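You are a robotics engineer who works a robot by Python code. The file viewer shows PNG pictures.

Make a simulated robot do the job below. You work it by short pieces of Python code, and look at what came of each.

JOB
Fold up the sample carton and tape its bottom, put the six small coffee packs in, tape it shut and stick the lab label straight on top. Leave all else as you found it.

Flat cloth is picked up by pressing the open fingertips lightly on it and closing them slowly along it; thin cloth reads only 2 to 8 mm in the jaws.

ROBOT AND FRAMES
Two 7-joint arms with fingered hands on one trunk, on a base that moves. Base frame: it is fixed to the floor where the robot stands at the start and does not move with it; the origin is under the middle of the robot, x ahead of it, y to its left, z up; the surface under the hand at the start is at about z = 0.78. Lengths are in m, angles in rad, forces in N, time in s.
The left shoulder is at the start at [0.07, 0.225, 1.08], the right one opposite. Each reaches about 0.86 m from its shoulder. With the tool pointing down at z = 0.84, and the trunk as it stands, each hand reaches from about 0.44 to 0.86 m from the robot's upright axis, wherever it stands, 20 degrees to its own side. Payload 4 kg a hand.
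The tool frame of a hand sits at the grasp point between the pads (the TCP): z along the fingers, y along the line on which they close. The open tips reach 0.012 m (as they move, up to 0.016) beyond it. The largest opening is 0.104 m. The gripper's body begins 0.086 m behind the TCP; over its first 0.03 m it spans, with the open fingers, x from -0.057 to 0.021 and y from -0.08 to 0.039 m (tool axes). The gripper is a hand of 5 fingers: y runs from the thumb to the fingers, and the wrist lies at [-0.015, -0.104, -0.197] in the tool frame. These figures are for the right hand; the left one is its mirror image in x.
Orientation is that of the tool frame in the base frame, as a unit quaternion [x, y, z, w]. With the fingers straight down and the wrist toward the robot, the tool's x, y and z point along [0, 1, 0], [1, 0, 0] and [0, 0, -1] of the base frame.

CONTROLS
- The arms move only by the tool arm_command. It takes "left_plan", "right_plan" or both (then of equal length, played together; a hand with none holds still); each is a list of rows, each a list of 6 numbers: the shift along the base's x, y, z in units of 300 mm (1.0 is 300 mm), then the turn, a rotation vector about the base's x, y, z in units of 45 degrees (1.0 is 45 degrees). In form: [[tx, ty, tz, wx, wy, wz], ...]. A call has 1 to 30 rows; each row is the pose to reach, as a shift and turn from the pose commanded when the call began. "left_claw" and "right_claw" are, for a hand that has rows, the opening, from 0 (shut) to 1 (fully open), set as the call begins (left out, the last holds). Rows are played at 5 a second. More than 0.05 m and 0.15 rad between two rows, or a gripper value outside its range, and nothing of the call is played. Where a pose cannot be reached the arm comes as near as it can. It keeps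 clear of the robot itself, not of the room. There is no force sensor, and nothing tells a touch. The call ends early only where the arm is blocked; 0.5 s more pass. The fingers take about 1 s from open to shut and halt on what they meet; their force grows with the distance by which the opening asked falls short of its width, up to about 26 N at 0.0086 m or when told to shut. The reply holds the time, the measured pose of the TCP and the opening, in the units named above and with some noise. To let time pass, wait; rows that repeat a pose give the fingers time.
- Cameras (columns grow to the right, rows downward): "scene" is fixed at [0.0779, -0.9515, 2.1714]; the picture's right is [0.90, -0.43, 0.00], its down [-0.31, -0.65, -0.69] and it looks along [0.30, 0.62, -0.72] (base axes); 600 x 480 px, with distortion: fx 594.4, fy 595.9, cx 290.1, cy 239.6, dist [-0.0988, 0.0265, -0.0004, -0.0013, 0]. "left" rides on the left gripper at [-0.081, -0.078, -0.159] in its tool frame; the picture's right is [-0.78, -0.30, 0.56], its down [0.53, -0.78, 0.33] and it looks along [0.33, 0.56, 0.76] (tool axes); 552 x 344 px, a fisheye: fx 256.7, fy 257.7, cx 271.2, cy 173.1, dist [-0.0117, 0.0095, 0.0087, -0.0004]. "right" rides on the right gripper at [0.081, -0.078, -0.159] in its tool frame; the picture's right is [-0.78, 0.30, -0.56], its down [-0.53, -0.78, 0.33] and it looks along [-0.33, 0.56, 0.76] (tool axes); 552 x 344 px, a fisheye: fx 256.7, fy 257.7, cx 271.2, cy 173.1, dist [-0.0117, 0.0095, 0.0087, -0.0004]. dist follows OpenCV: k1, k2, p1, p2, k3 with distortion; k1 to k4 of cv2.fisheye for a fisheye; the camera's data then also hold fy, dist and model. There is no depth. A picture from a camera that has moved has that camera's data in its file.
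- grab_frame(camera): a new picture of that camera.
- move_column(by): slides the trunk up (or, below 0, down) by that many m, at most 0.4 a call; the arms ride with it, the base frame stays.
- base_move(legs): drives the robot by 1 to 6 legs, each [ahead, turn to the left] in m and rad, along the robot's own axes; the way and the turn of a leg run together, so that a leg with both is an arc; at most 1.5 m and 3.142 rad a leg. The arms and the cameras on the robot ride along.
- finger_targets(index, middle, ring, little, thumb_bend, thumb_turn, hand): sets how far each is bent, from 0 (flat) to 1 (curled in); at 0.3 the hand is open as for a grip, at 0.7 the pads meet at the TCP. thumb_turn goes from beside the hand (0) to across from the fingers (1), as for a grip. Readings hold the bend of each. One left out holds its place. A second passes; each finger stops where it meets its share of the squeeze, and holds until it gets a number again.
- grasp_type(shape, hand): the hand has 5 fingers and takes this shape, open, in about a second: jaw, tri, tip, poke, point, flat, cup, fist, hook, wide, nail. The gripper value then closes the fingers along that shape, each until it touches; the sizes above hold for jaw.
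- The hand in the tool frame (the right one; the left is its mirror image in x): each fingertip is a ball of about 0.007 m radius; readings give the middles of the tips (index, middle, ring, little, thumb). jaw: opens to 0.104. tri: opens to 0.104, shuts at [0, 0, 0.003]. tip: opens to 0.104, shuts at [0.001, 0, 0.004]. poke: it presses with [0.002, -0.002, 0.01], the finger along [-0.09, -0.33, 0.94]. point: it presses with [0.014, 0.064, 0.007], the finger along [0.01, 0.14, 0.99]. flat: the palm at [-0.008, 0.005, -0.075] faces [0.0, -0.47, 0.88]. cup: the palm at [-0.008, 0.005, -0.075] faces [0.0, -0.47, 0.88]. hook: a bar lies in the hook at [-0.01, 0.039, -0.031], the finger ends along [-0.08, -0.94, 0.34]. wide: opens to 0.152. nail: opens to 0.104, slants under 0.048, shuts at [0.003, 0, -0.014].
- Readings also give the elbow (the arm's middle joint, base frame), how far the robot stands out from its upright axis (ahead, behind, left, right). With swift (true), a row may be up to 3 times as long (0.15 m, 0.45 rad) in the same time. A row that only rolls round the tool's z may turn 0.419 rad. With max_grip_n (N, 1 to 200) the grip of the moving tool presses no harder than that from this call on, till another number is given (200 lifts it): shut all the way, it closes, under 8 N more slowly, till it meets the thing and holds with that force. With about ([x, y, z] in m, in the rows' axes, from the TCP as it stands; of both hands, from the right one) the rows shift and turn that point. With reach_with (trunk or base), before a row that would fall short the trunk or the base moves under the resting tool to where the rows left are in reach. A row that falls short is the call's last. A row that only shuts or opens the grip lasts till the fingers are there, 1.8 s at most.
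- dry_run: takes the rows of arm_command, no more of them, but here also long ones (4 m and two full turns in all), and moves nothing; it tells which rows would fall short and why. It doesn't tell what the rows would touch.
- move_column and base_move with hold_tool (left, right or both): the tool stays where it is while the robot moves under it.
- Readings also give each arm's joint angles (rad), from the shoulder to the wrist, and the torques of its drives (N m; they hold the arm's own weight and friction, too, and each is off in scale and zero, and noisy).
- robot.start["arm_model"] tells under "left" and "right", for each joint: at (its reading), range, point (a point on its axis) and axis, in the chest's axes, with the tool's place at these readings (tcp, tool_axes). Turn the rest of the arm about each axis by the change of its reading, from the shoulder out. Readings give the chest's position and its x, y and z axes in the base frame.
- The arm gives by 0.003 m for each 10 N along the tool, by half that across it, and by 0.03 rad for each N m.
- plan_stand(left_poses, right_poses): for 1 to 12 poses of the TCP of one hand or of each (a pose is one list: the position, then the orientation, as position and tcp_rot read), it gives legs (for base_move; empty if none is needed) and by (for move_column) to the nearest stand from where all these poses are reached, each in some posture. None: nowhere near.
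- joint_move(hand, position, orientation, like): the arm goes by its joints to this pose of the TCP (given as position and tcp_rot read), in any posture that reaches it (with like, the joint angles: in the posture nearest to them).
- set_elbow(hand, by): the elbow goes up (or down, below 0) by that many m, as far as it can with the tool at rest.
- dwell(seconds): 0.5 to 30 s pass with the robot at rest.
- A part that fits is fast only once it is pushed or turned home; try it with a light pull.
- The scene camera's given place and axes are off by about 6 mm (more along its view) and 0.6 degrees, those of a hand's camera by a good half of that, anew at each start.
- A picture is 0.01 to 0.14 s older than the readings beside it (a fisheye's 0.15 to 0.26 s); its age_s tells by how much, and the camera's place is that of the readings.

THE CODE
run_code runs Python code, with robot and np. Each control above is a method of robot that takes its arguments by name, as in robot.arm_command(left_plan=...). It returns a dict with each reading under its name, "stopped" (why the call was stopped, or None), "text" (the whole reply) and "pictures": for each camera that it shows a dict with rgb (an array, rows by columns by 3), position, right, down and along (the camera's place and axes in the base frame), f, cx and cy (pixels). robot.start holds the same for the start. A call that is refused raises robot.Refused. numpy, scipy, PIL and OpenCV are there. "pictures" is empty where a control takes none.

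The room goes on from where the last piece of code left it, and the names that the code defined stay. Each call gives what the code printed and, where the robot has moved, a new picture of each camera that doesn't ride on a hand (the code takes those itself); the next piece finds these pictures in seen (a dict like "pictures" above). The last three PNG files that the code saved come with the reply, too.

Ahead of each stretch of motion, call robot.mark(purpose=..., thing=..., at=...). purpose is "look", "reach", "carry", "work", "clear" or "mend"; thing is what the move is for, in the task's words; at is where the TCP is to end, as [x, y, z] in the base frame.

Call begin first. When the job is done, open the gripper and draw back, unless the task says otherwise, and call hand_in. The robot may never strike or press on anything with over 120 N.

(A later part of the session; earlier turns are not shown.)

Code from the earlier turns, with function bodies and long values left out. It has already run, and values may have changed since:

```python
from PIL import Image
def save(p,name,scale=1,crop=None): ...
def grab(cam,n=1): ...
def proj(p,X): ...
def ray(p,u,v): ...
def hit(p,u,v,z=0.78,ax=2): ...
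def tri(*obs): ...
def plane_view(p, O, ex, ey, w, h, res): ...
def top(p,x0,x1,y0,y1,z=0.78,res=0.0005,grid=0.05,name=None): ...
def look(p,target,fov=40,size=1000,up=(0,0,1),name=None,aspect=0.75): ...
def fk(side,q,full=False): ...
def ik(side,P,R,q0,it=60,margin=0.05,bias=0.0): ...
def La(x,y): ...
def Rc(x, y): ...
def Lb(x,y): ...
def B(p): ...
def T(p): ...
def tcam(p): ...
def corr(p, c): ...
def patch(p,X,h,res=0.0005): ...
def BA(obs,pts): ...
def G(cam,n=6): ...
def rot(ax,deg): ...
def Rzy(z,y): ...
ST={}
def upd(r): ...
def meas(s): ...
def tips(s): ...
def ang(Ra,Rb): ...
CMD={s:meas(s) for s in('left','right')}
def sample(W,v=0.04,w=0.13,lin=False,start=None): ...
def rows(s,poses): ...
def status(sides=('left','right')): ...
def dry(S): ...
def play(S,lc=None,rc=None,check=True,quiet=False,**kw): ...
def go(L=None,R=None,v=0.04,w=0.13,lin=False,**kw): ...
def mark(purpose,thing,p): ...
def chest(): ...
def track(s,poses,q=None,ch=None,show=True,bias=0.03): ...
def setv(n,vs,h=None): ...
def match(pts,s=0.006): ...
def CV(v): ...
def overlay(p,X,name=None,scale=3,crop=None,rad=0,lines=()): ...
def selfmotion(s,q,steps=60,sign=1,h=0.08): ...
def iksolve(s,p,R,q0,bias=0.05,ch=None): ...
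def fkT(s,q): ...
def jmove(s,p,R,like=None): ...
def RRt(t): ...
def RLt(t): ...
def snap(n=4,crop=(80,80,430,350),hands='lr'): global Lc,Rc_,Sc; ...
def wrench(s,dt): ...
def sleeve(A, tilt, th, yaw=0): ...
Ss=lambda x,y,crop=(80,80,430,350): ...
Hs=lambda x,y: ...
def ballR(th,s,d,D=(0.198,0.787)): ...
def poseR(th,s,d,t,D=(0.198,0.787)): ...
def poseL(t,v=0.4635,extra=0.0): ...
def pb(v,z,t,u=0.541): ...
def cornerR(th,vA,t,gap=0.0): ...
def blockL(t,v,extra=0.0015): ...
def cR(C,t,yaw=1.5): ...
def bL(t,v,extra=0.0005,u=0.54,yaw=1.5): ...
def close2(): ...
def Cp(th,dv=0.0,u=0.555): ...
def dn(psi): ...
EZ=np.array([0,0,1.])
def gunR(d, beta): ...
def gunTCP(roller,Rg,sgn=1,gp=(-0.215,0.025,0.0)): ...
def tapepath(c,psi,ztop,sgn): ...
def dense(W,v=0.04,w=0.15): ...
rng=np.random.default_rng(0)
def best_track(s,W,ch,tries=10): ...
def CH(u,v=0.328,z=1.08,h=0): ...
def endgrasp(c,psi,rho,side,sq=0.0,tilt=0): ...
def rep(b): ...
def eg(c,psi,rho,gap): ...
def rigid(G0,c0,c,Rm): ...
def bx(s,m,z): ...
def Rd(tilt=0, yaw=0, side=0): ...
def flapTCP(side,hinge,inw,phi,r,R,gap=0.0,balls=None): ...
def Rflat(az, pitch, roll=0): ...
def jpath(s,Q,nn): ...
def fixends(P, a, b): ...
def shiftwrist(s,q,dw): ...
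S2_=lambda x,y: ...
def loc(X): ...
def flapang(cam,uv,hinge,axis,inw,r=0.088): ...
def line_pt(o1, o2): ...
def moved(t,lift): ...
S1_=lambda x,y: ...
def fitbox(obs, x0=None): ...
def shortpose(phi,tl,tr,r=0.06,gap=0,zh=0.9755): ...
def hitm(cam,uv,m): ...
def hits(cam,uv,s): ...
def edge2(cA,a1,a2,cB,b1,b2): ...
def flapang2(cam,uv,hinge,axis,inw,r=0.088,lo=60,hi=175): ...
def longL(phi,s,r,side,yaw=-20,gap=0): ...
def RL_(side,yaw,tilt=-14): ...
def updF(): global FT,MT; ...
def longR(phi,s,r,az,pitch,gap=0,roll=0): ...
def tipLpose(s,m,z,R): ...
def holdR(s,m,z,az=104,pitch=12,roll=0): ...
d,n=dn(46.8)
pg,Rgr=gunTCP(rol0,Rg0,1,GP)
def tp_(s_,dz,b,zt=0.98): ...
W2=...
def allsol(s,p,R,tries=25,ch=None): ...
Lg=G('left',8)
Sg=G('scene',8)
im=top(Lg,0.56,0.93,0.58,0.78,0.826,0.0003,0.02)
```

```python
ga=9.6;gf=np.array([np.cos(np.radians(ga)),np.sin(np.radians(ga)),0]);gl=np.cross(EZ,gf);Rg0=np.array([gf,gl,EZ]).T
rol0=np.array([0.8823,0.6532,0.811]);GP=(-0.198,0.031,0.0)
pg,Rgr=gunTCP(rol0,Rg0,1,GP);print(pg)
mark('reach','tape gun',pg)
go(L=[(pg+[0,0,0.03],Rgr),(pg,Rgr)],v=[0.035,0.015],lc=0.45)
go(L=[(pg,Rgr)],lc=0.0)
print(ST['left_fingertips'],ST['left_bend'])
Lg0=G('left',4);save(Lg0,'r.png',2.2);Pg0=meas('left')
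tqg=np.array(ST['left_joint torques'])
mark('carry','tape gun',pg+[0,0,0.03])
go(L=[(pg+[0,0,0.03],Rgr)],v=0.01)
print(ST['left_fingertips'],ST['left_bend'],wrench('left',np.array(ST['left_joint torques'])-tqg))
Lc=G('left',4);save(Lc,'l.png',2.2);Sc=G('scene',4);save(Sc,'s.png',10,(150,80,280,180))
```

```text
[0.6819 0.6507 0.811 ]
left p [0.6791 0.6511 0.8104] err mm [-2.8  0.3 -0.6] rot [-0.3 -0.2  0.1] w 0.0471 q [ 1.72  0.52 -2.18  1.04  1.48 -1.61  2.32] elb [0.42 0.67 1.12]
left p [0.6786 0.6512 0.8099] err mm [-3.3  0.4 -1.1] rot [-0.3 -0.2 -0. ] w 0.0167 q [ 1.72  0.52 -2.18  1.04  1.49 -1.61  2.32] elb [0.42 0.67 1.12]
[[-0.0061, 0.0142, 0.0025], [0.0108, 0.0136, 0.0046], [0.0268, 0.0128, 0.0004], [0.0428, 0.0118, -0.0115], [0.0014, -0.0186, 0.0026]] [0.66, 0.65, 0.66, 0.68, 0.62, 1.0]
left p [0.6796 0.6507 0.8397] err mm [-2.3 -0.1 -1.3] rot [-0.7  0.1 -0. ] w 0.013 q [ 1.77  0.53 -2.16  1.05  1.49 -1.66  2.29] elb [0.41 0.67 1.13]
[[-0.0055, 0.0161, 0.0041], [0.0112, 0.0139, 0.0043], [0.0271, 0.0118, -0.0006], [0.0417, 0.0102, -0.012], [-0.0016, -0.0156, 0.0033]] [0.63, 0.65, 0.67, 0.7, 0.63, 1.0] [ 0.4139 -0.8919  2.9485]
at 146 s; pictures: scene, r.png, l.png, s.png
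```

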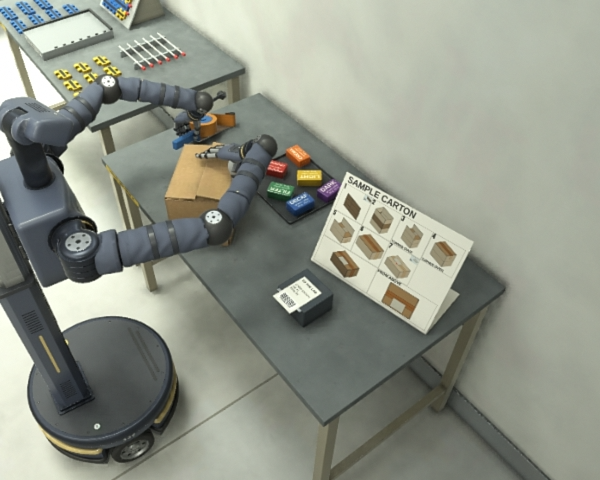

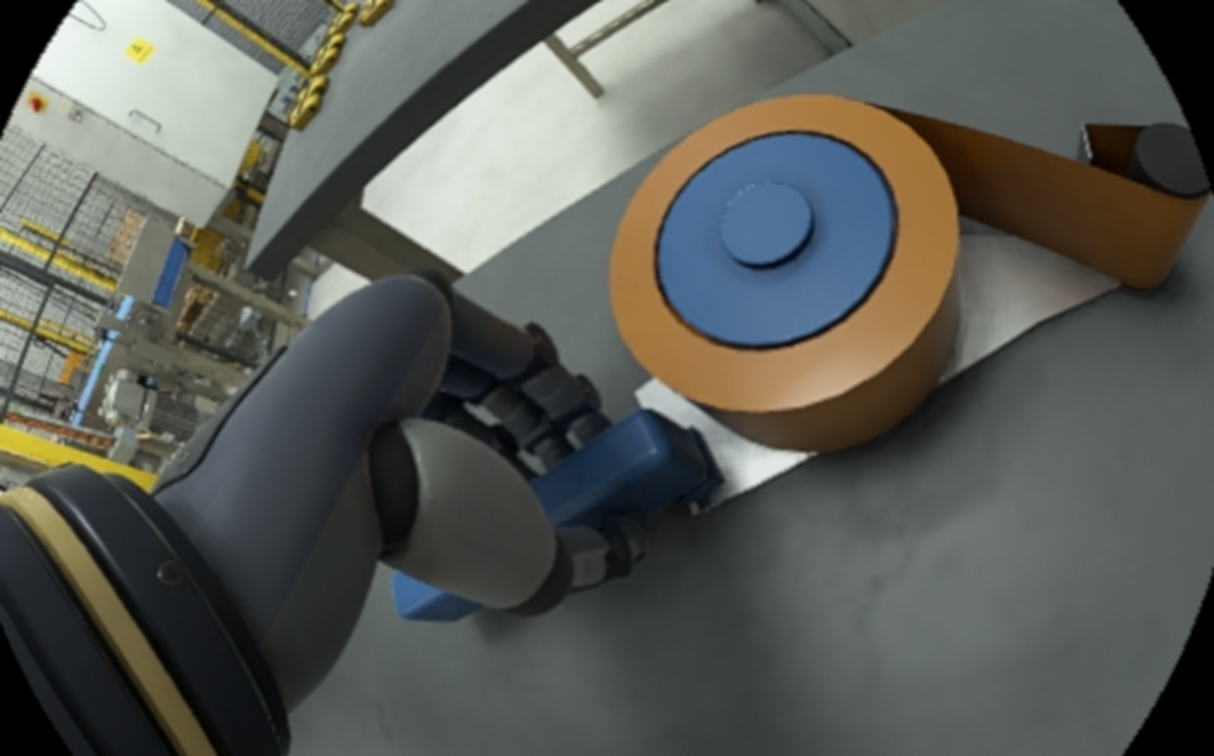

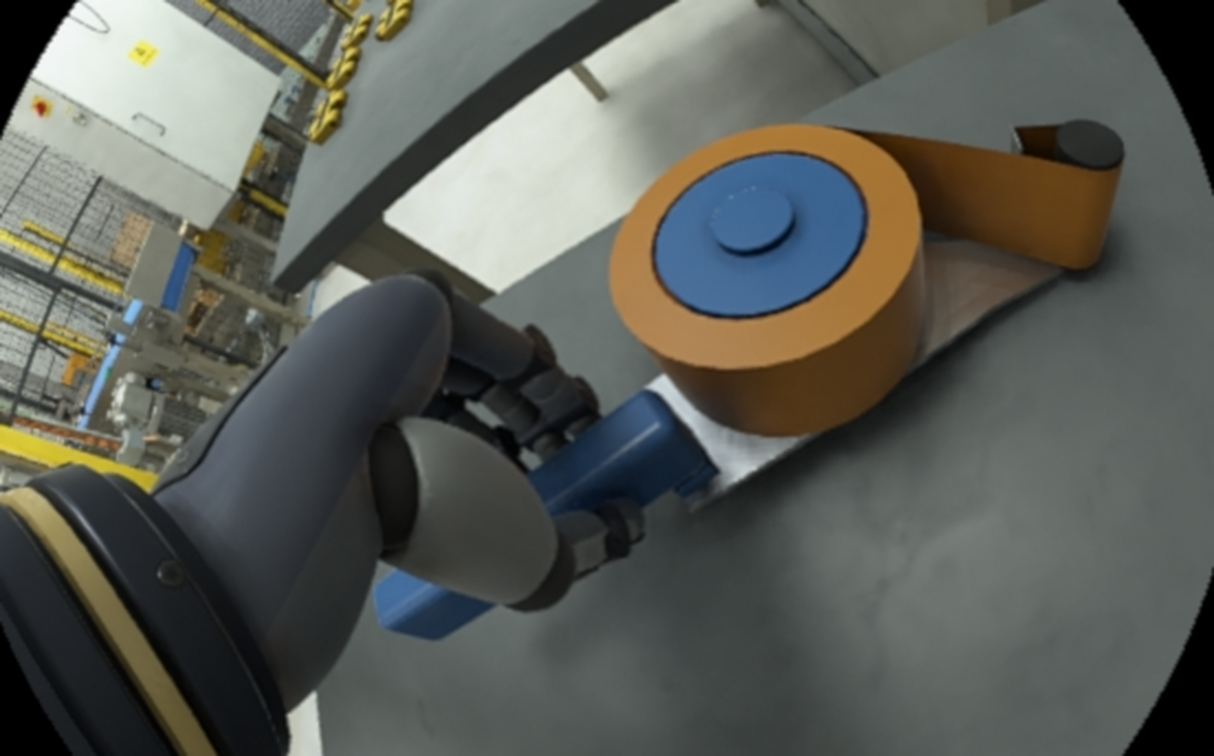

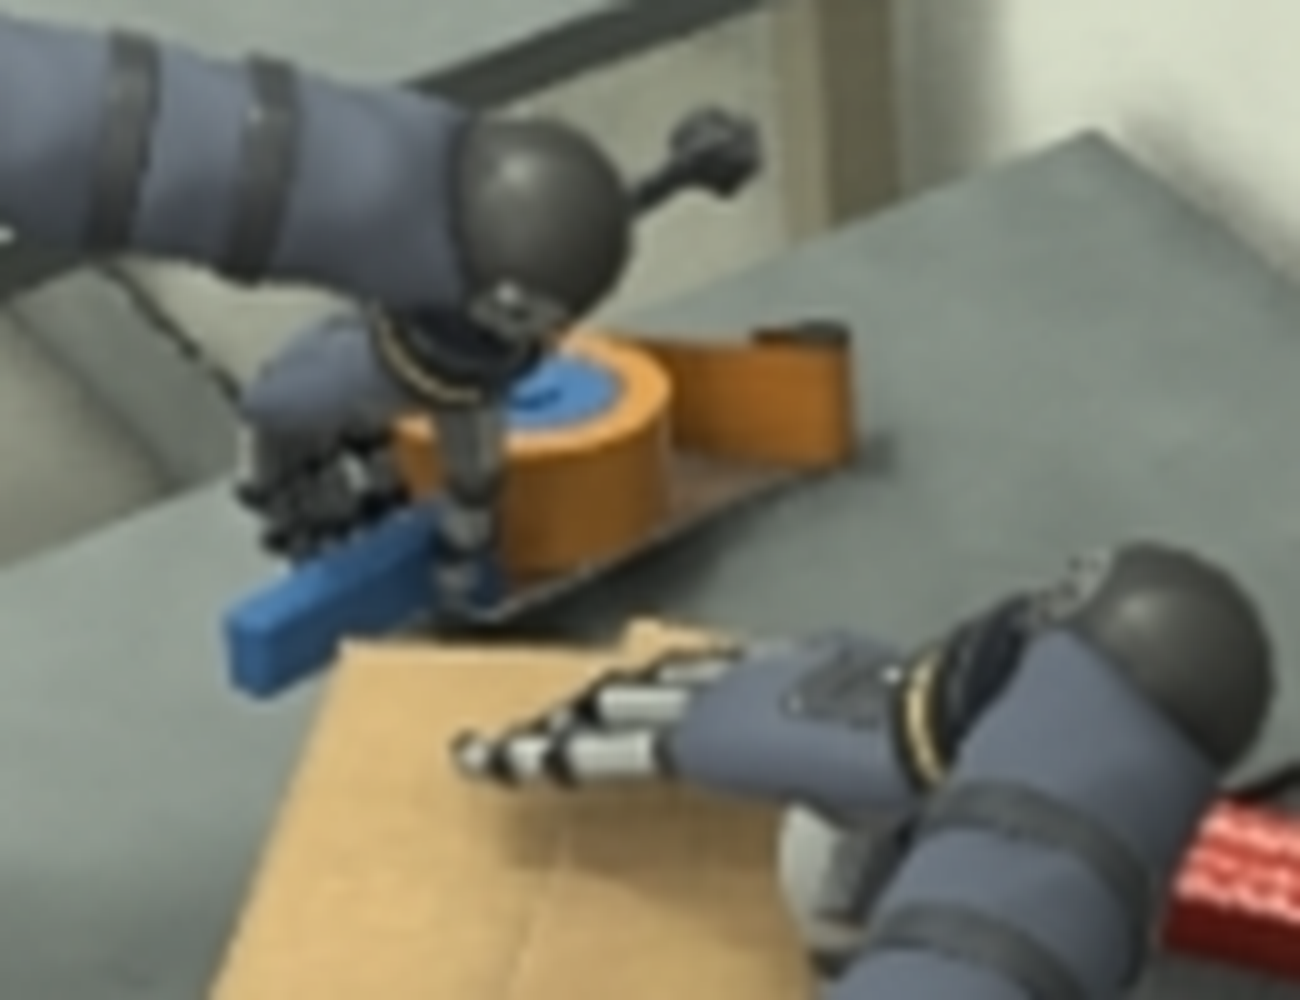

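```python
def gunframe(a):
    f=np.array([np.cos(np.radians(a)),np.sin(np.radians(a)),0]);return np.array([f,np.cross(EZ,f),EZ]).T
Rg1=gunframe(5);pe=np.array([0.354,0.668,0.811]);Re=Rzy(-EZ,Rg1[:,1])
W=[(pg+[-0.03,-0.003,0.012],Rgr),(pe+[0.03,0,0.012],Re),(pe,Re)]
S=sample({'left':W},0.03,0.13);print(dry(S)[:300]);r=track('left',S['left'])
pp=pe-0.014*Rg1[:,0]-0.045*EZ
r2=track('left',dense([(pe,Re),(pp,Re)],0.02,0.1),r[-1][0])
GPp=(-0.215,0.031,-0.045)
def tp_(s_,dz,b,zt=0.98): return gunTCP(bx(s_,0,zt+dz),gunR(d,b),1,GPp)
for nm,a in [('start',(-0.145,-0.04,-5)),('top',(-0.125,0.012,10)),('mid',(0,0.012,25)),('end',(0.143,-0.04,60)),('cut',(0.143,-0.04,30))]:
    print(nm,tp_(*a)[0].round(3))
    for q,el in allsol('left',*tp_(*a),8): print('   ',q.round(2),el.round(2))
Image.fromarray(top(Sg,0.3,0.6,0.45,0.85,0.782,0.0005,0.02)).save('o.png')
```

```text
every row is in reach
left fingertips at the last pose, as now bent (base frame): [[0.212, 0.741, 0.807], [0.198, 0.734, 0.807], [0.183, 0.728, 0.812], [0.169, 0.722, 0.823], [0.218, 0.71, 0.808]]
left 0 [ 1.73  0.59 -2.09  1.19  1.42 -1.7   2.38] 0.0 0.0 [0.41 0.69 1.12]
left 2 [ 1.71  0.75 -1.99  1.48  1.33 -1.79  2.51] 0.0 0.0 [0.38 0.74 1.11]
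left 3 [ 1.7   0.83 -1.95  1.61  1.3  -1.83  2.57] 0.0 0.0 [0.37 0.76 1.11]
left 5 [ 1.67  0.97 -1.89  1.87  1.26 -1.9   2.66] 0.0 0.0 [0.33 0.79 1.1 ]
left 6 [ 1.64  1.04 -1.86  1.98  1.25 -1.94  2.7 ] 0.0 0.0 [0.32 0.8  1.09]
left 8 [ 1.67  1.16 -1.91  2.2   1.24 -1.96  2.8 ] 0.0 0.0 [0.29 0.83 1.09]
left 9 [ 1.71  1.2  -1.97  2.3   1.24 -1.96  2.85] 0.0 0.0 [0.27 0.83 1.1 ]
left 11 [ 1.68  1.24 -2.03  2.4   1.24 -1.96  2.92] 0.013 0.04 [0.26 0.84 1.09]
 worst 0.0126 0.043
left 0 [ 1.68  1.24 -2.03  2.4   1.24 -1.96  2.92] 0.013 0.04 [0.26 0.84 1.09]
left 1 [ 1.55  1.26 -1.94  2.4   1.17 -1.96  2.92] 0.013 0.04 [0.26 0.84 1.07]
left 2 [ 1.4   1.27 -1.85  2.4   1.11 -1.96  2.92] 0.012 0.04 [0.25 0.84 1.06]
left 3 [ 1.21  1.31 -1.71  2.45  1.   -1.96  2.92] 0.004 0.02 [0.23 0.85 1.04]
 worst 0.0127 0.043
start [0.437 0.142 1.151]
    [ 2.06  0.48 -1.73  2.18  0.05 -0.34  0.31] [0.39 0.66 1.22]
    [ 1.2   0.25 -0.88  2.18 -2.23  0.87  2.01] [0.42 0.59 0.98]
    [ 1.21  0.26 -0.89  2.18  0.91 -0.86 -1.12] [0.42 0.59 0.98]
    [ 1.67  0.47 -1.34  2.18  0.69 -0.48 -0.56] [0.42 0.65 1.12]
top [0.49  0.198 1.209]
    [ 1.2   0.38 -0.71  2.09  1.2  -0.72 -1.15] [0.42 0.63 0.99]
    [ 2.03  0.68 -1.68  2.09 -0.58 -0.14  1.12] [0.37 0.72 1.2 ]
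    [ 2.19  0.66 -1.86  2.09  2.13  0.24 -1.52] [0.35 0.71 1.24]
mid [0.613 0.33  1.2  ]
    [ 1.07  0.62 -0.54  1.77 -1.09  0.63  1.32] [0.38 0.71 0.97]
    [ 1.64  0.91 -1.4   1.77  0.25  0.38  0.28] [0.35 0.78 1.1 ]
end [0.785 0.513 1.074]
    [ 1.19  0.7  -1.03  0.84  0.23  1.06  0.61] [0.38 0.72 1.  ]
    [ 1.02  0.19  0.42  0.84  1.82 -1.36 -2.02] [0.4  0.59 0.93]
    [ 1.39  0.74 -1.53  0.84 -2.47 -1.13 -2.7 ] [0.38 0.73 1.04]
cut [0.724 0.447 1.142]
    [ 0.99  0.31  0.05  1.23  1.9  -1.28 -2.09] [0.39 0.62 0.93]
    [ 1.52  0.87 -1.42  1.23  0.25  0.9   0.31] [0.36 0.77 1.07]
    [ 1.11  0.69 -0.62  1.23 -0.52  0.95  0.75] [0.37 0.73 0.98]
at 146 s; pictures: scene, o.png
```

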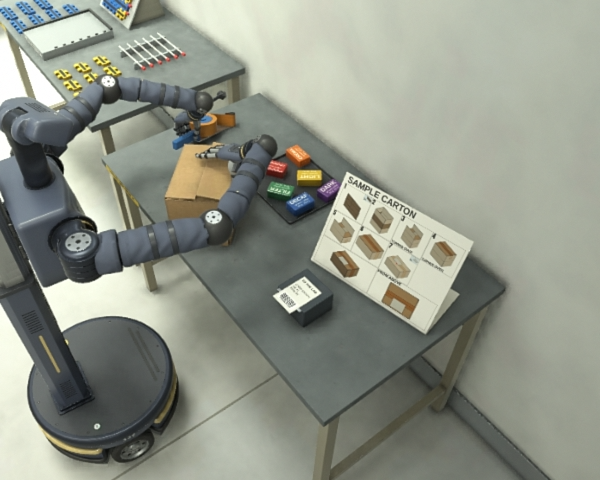

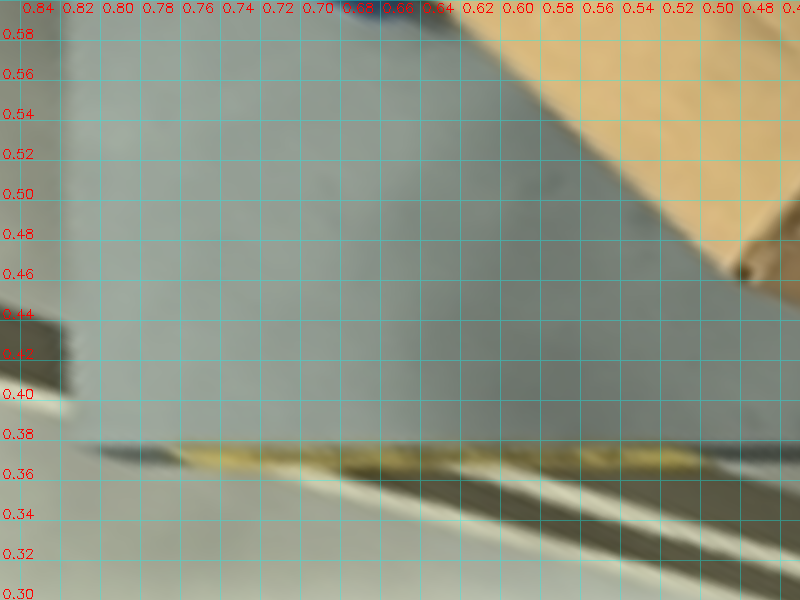

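```python
for a in (-8,0,8):
  for vv in (0.68,0.705):
    Rg1=gunframe(a);pe=np.array([0.356,vv,0.811]);Re=Rzy(-EZ,Rg1[:,1])
    W=[(pg+[-0.03,-0.003,0.012],Rgr),(pe+[0.03,0,0.012],Re),(pe,Re)]
    pp=pe-0.018*Rg1[:,0]-0.051*EZ
    S=sample({'left':W+[(pp,Re)]},0.03,0.13);r=track('left',S['left'],show=False)
    print(a,vv,dry(S)[:40],r[-3][0].round(2),r[-1][0].round(2),round(max(x[1] for x in r),4))
```

```text
-8 0.68 left hand would fall short: row 11, 12 ( [ 1.53  1.35 -1.85  2.44  1.05 -1.96  2.61] [ 1.25  1.35 -1.82  2.44  0.84 -1.88  2.7 ] 0.0201
-8 0.705 left hand would fall short: row 13 (row  [ 1.36  1.47 -1.68  2.44  0.97 -1.92  2.5 ] [ 1.12  1.46 -1.69  2.44  0.78 -1.82  2.59] 0.0168
0 0.68 every row is in reach
left fingertips at [ 1.65  1.3  -1.98  2.39  1.16 -1.96  2.76] [ 1.36  1.3  -1.91  2.39  0.97 -1.89  2.85] 0.0199
0 0.705 every row is in reach
left fingertips at [ 1.53  1.42 -1.85  2.4   1.07 -1.95  2.64] [ 1.26  1.44 -1.82  2.46  0.86 -1.86  2.76] 0.0168
8 0.68 every row is in reach
left fingertips at [ 1.74  1.31 -2.06  2.43  1.21 -1.96  2.93] [ 1.1   1.34 -1.62  2.43  0.99 -1.96  2.93] 0.0026
8 0.705 every row is in reach
left fingertips at [ 1.72  1.41 -2.04  2.43  1.14 -1.96  2.82] [ 1.42  1.39 -1.96  2.42  0.98 -1.87  2.9 ] 0.0
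at 146 s; pictures: scene
```

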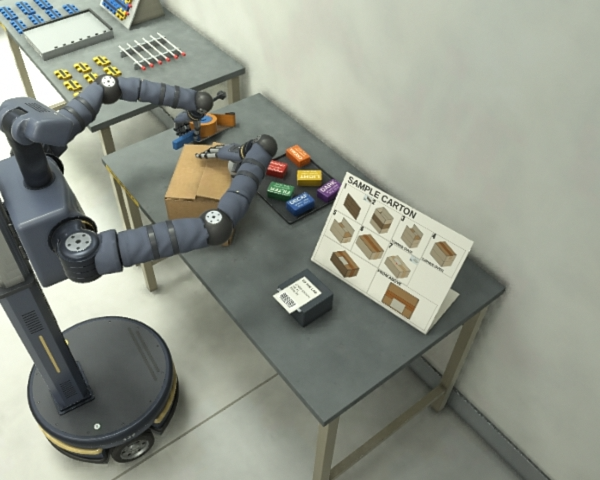

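```python
Rg1=gunframe(8);pe=np.array([0.357,0.688,0.811]);Re=Rzy(-EZ,Rg1[:,1])
mark('mend','tape gun',pe)
go(L=[(pg+[-0.025,-0.002,0.008],Rgr),(np.array([0.52,0.668,0.818]),Rgr),(pe+[0.03,-0.002,0.007],Re),(pe,Re)],v=[0.02,0.03,0.03,0.015])
print(ST['left_fingertips'],ST['left_bend'])
snap(crop=(60,80,330,290))
```

```text
left p [0.3556 0.6884 0.8113] err mm [-1.4  0.4  0.3] rot [-0.  -0.3  0.6] w 0.0132 q [ 1.9   1.32 -2.27  2.44  1.2  -1.9   2.94] elb [0.24 0.85 1.1 ]
[[-0.0053, 0.0141, 0.0036], [0.0118, 0.0129, 0.0039], [0.0282, 0.0111, 0.0006], [0.0429, 0.011, -0.0115], [-0.0003, -0.0169, 0.0033]] [0.65, 0.65, 0.67, 0.69, 0.63, 1.0]
at 149 s; pictures: scene, l.png, r.png, s.png
```

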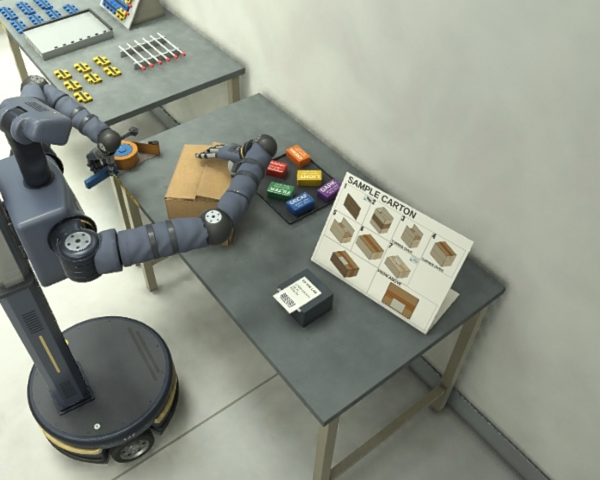

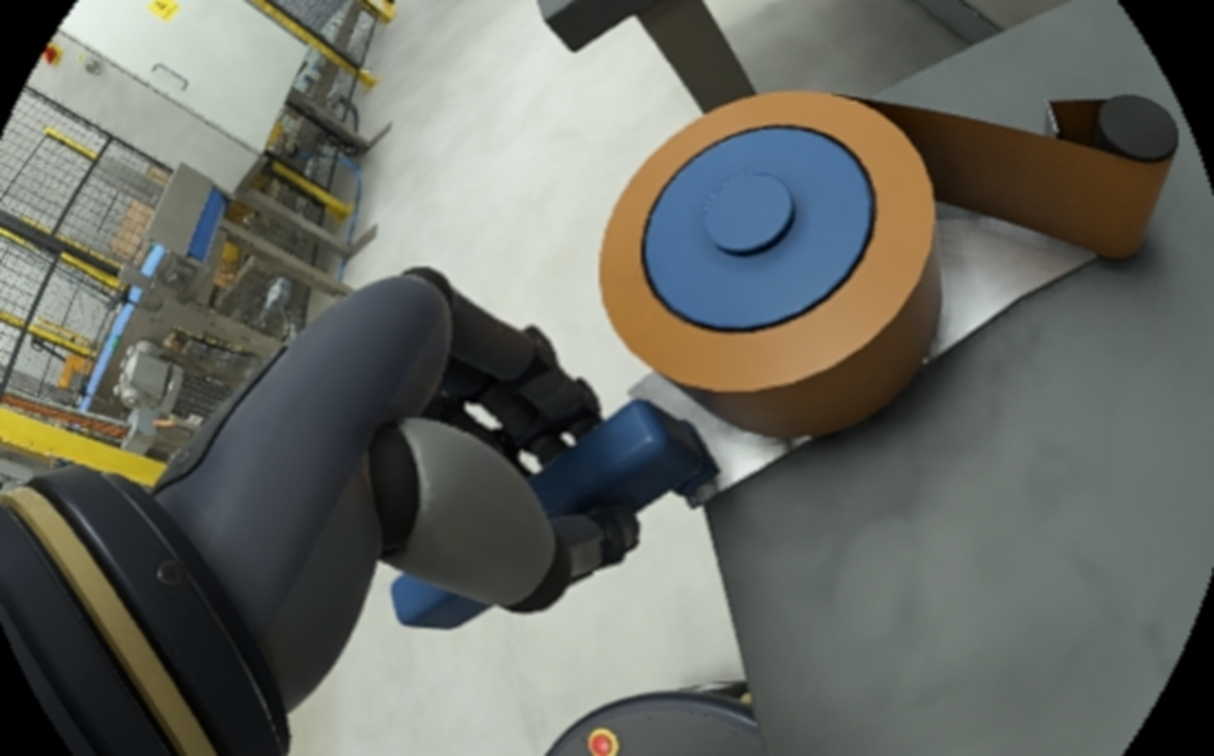

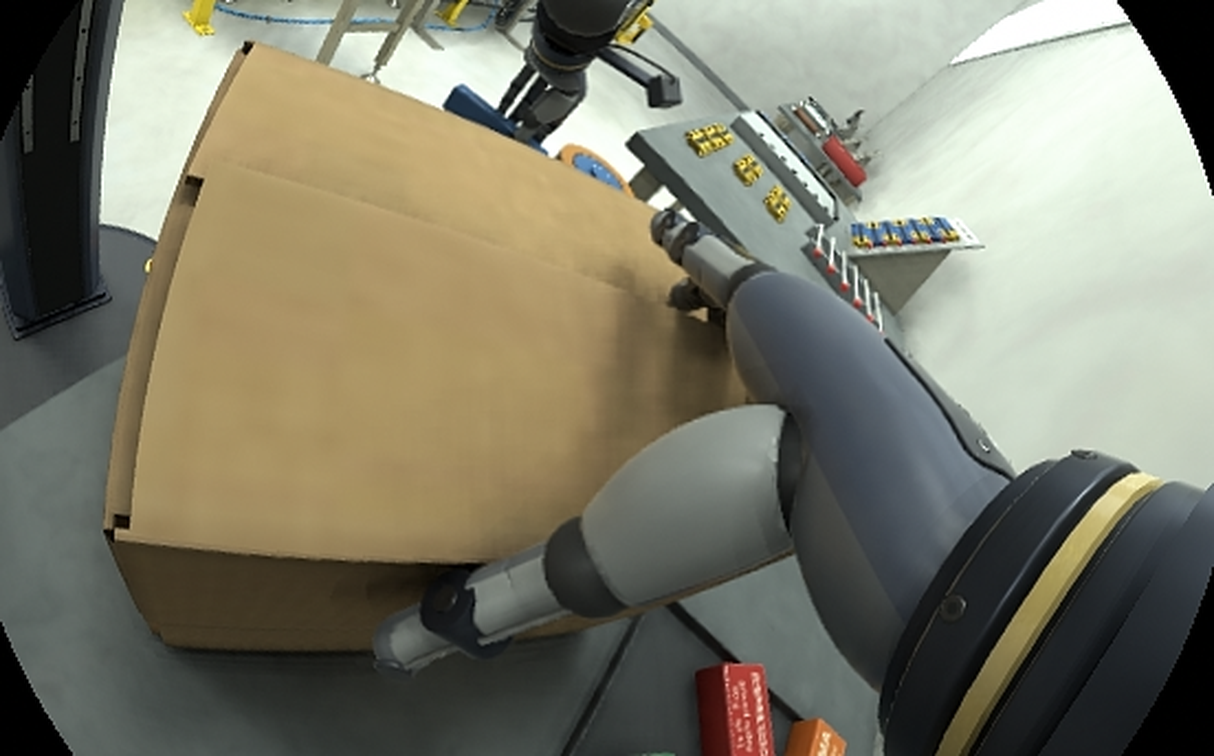

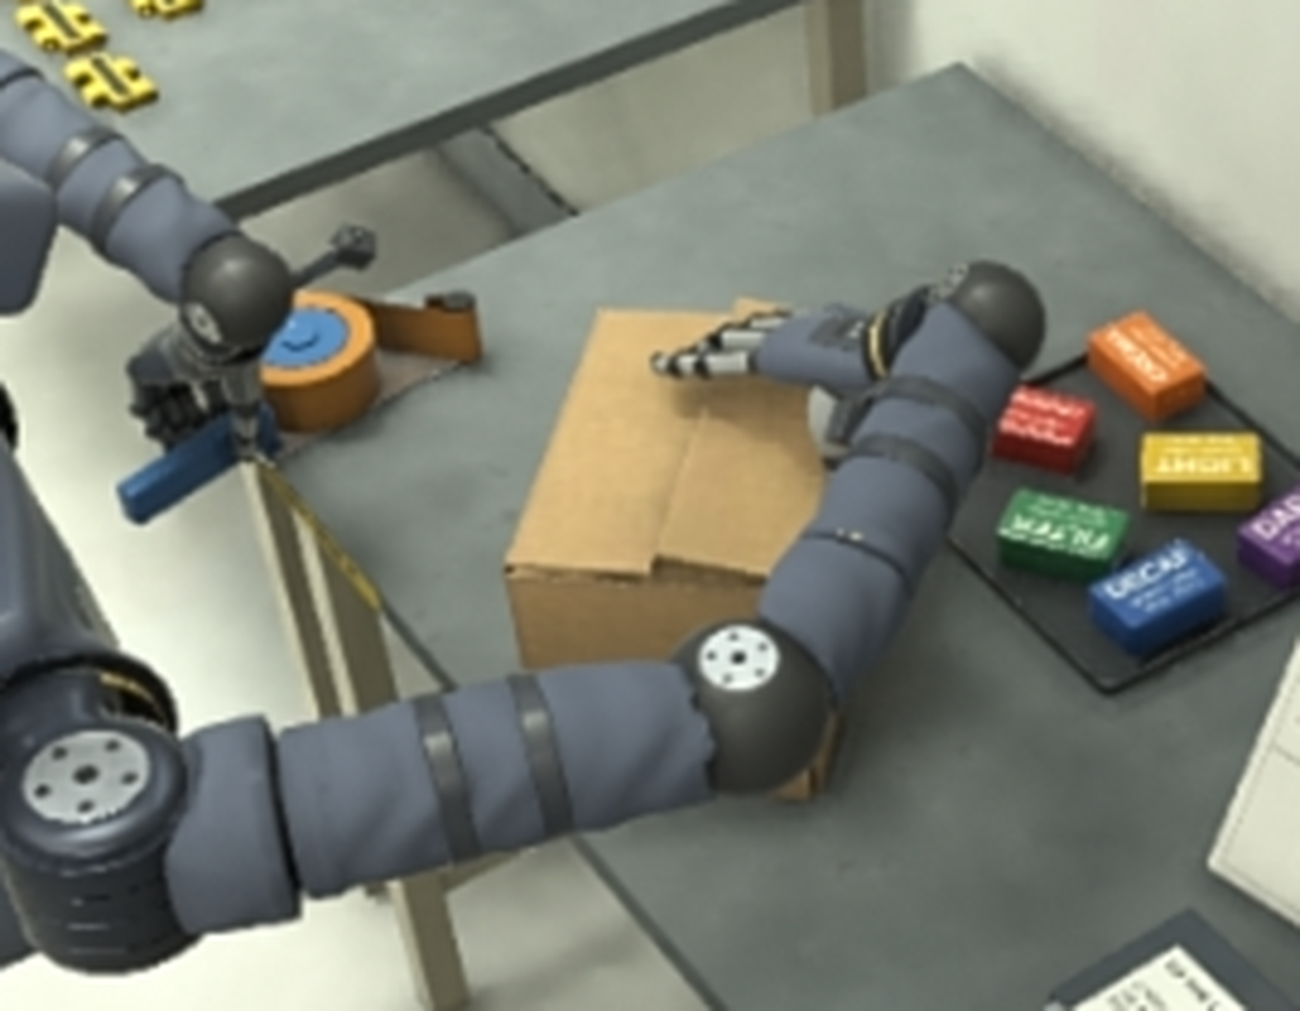

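```python
mark('mend','tape gun',pe)
go(L=[(pe-0.002*EZ,Re)],v=0.003,quiet=True)
go(L=[(pe-0.002*EZ,Re)],lc=0.75)
print(ST['left_fingertips'],ST['left_bend'])
Lc=G('left',6);save(Lc,'l.png',2.2)
Image.fromarray(top(Lc,0.24,0.60,0.62,0.80,0.826,0.0003,0.02)).save('o.png')
print(hit(Lc,*Hs(707,510),0.782),hit(Lc,*Hs(745,680),0.782))
```

```text
left p [0.3549 0.6891 0.8085] err mm [-2.1  1.1 -0.5] rot [-0.3  0.1  0.4] w 0.0761 q [ 1.9   1.32 -2.27  2.44  1.2  -1.89  2.93] elb [0.24 0.85 1.11]
[[-0.0051, 0.0451, 0.0046], [0.0121, 0.0457, 0.004], [0.0272, 0.0472, -0.0006], [0.042, 0.0442, -0.0131], [0.0006, -0.047, 0.0029]] [0.4, 0.4, 0.4, 0.43, 0.41, 0.99]
[0.3764 0.6746 0.782 ] [0.3746 0.6127 0.782 ]
at 152 s; pictures: scene, l.png, o.png
```

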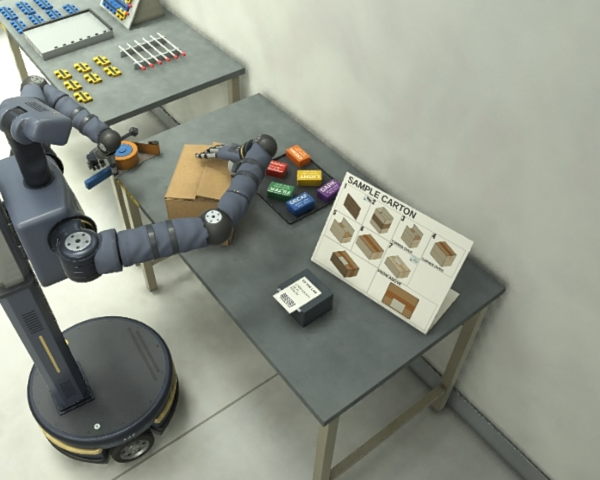

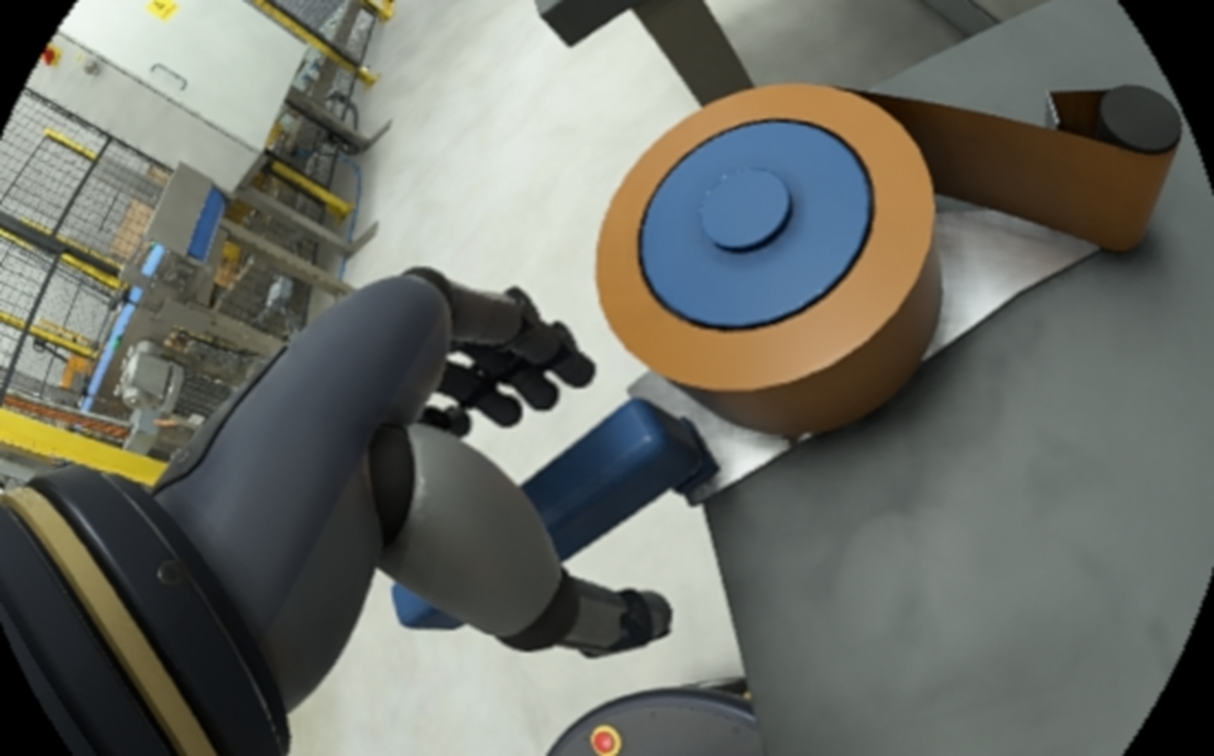

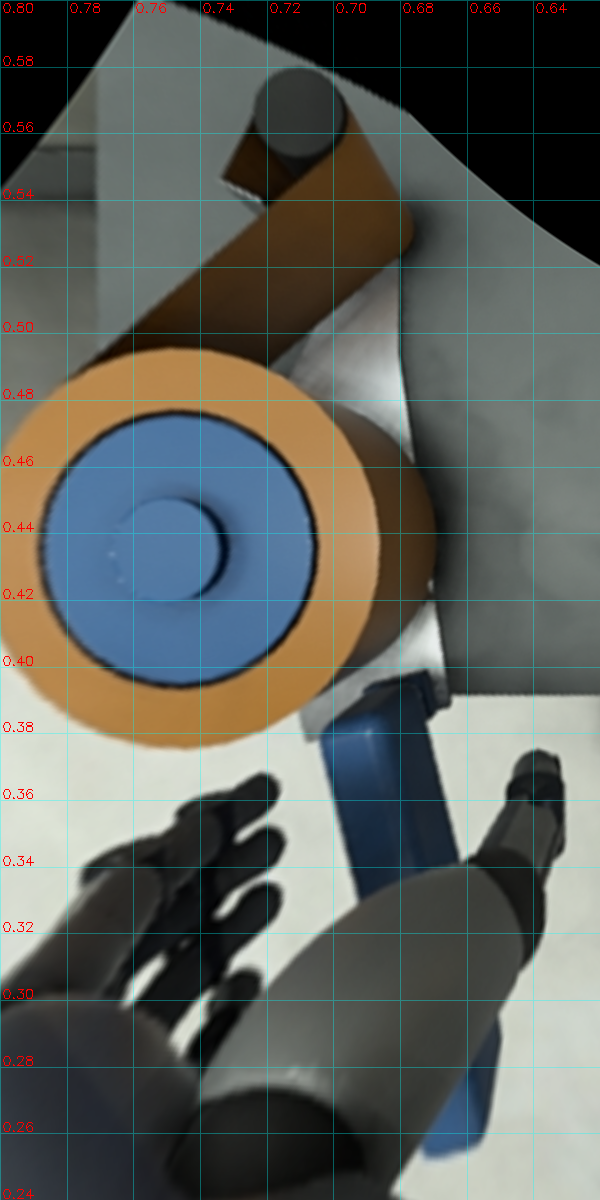

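```python
Rg1=gunframe(13.3);rol1=np.array([0.5566,0.7032,0.811])
pp=rol1+Rg1@[-0.213,0.027,0]+[0.0015,-0.001,0];pp[2]=0.7625
for a in (13,11,9):
    Rp_=Rzy(-EZ,gunframe(a)[:,1]);S=sample({'left':[(pp+[0.002,0.001,0.028],Rp_),(pp,Rp_)]},0.015,0.1);t=dry(S);print(a,t[:100])
    if t.startswith('every'): break
mark('reach','tape gun',pp)
play(S)
Lc=G('left',6);save(Lc,'l.png',2.2);Sc=G('scene',6);save(Sc,'s.png',12,(70,115,170,200))
```

```text
13 every row is in reach
left fingertips at the last pose, as now bent (base frame): [[0.187, 0.777, 0.
left p [0.3399 0.68   0.762 ] err mm [-4.7  0.5 -0.5] rot [-0.3  0.1  0.3] w 0.0761 q [ 1.08  1.32 -1.56  2.4   1.06 -1.99  3.01] elb [0.23 0.85 1.03]
at 153 s; pictures: scene, l.png, s.png
```

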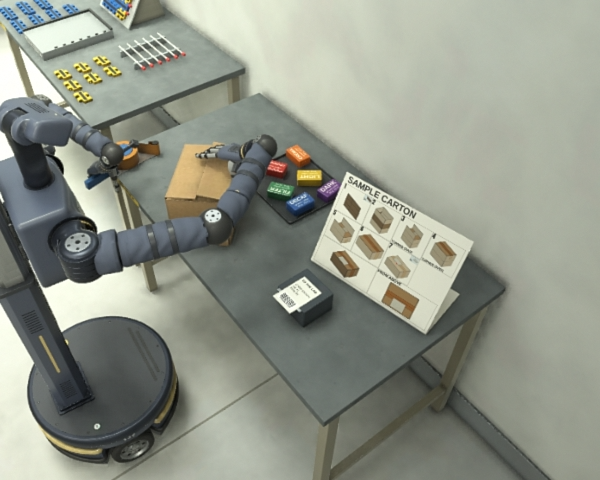

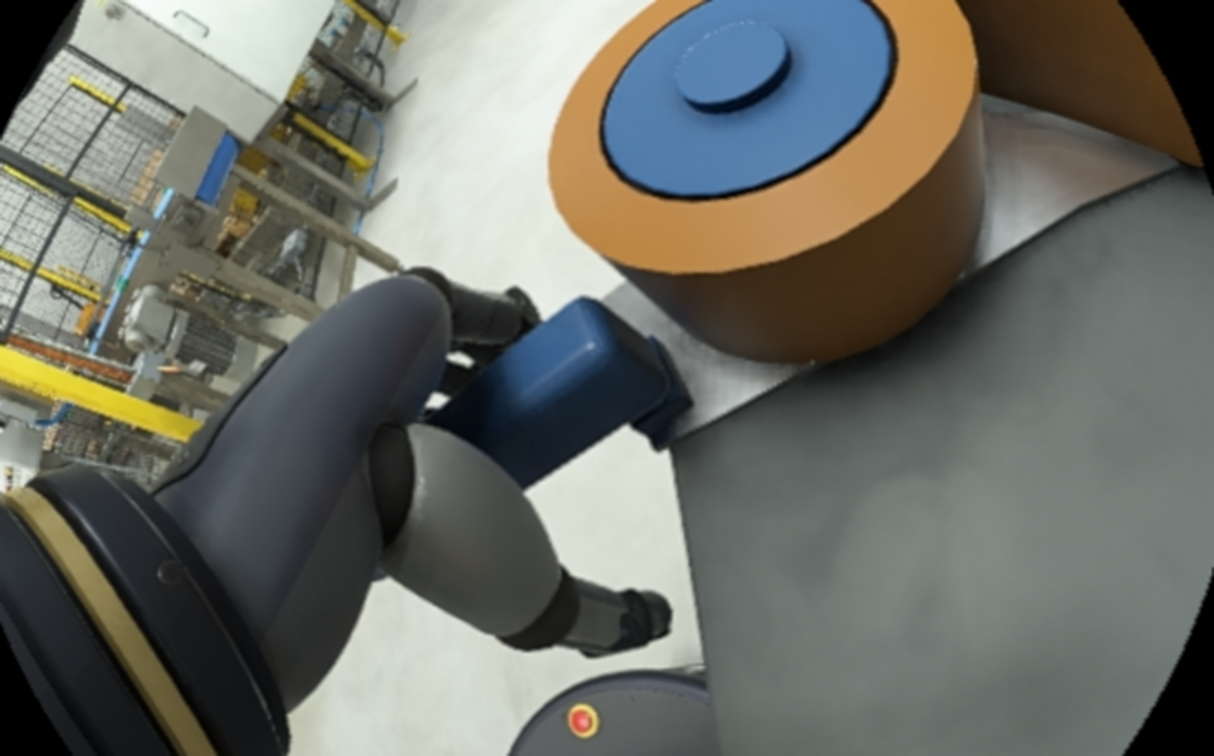

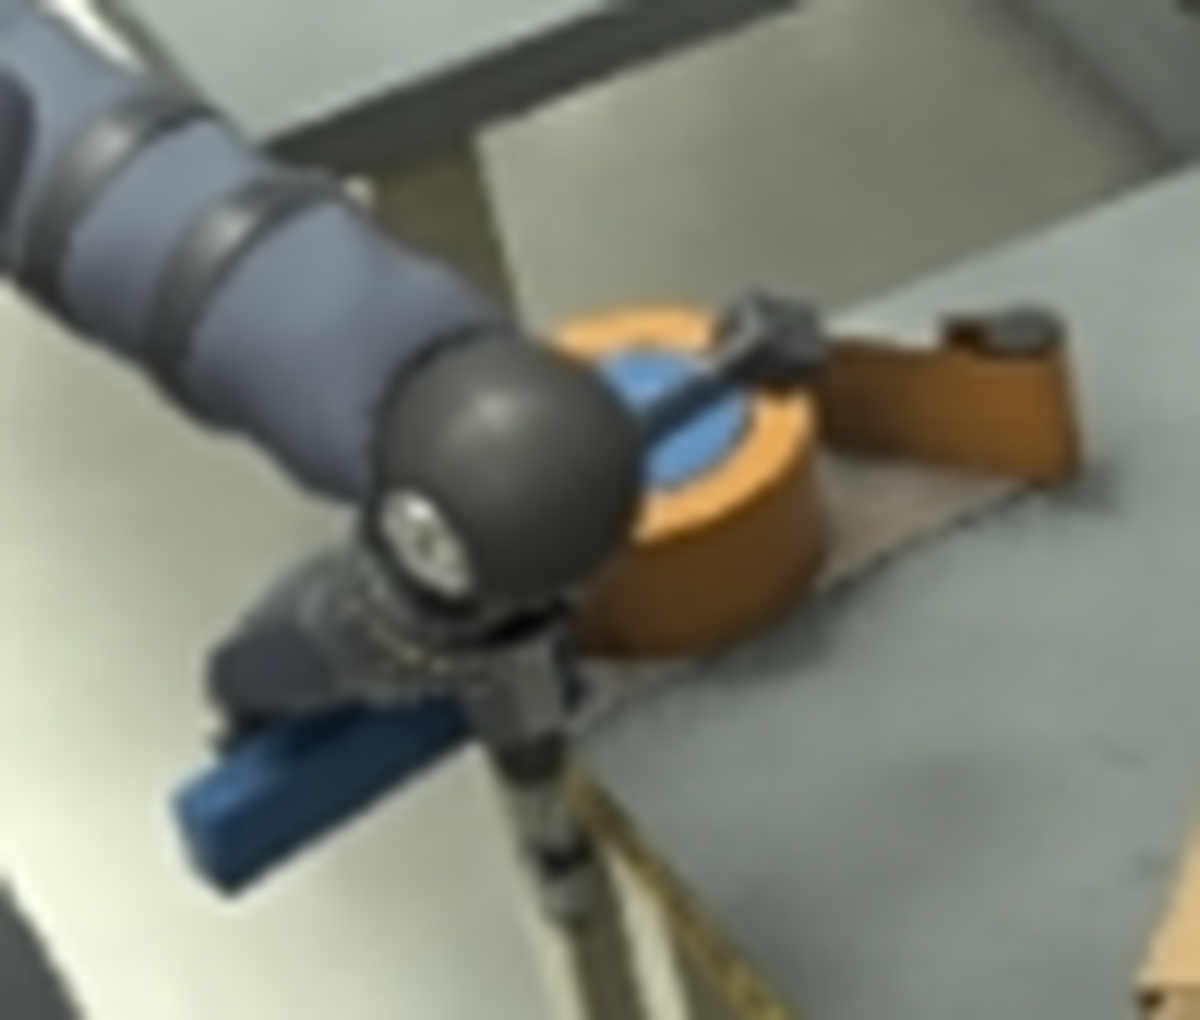

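```python
upd(robot.finger_targets(index=1.0,middle=1.0,ring=1.0,little=1.0,hand='left'))
print(ST['left_fingertips'],ST['left_bend'])
upd(robot.dwell(seconds=1.0))
print(ST['left_fingertips'],ST['left_bend']);status(['left'])
Lc=G('left',6);save(Lc,'l.png',2.2);Sc=G('scene',6);save(Sc,'s.png',12,(70,115,170,200))
```

```text
[[-0.0063, -0.001, -0.0063], [0.0089, 0.0027, -0.0089], [0.0253, 0.0009, -0.0112], [0.0396, 0.0039, -0.0107], [0.0006, -0.047, 0.0029]] [0.75, 0.75, 0.74, 0.71, 0.44, 0.99]
[[-0.0041, -0.0192, -0.0255], [0.0096, -0.018, -0.0357], [0.0237, -0.0207, -0.037], [0.0338, -0.013, -0.0215], [-0.0002, -0.0491, 0.0027]] [0.85, 0.89, 0.88, 0.78, 0.36, 1.0]
left p [0.34   0.6797 0.762 ] err mm [-4.6  0.2 -0.5] rot [-0.2 -0.1  0.1] w 0.0258 q [ 1.08  1.32 -1.56  2.4   1.05 -1.99  3.01] elb [0.23 0.85 1.03]
at 155 s; pictures: scene, l.png, s.png
```

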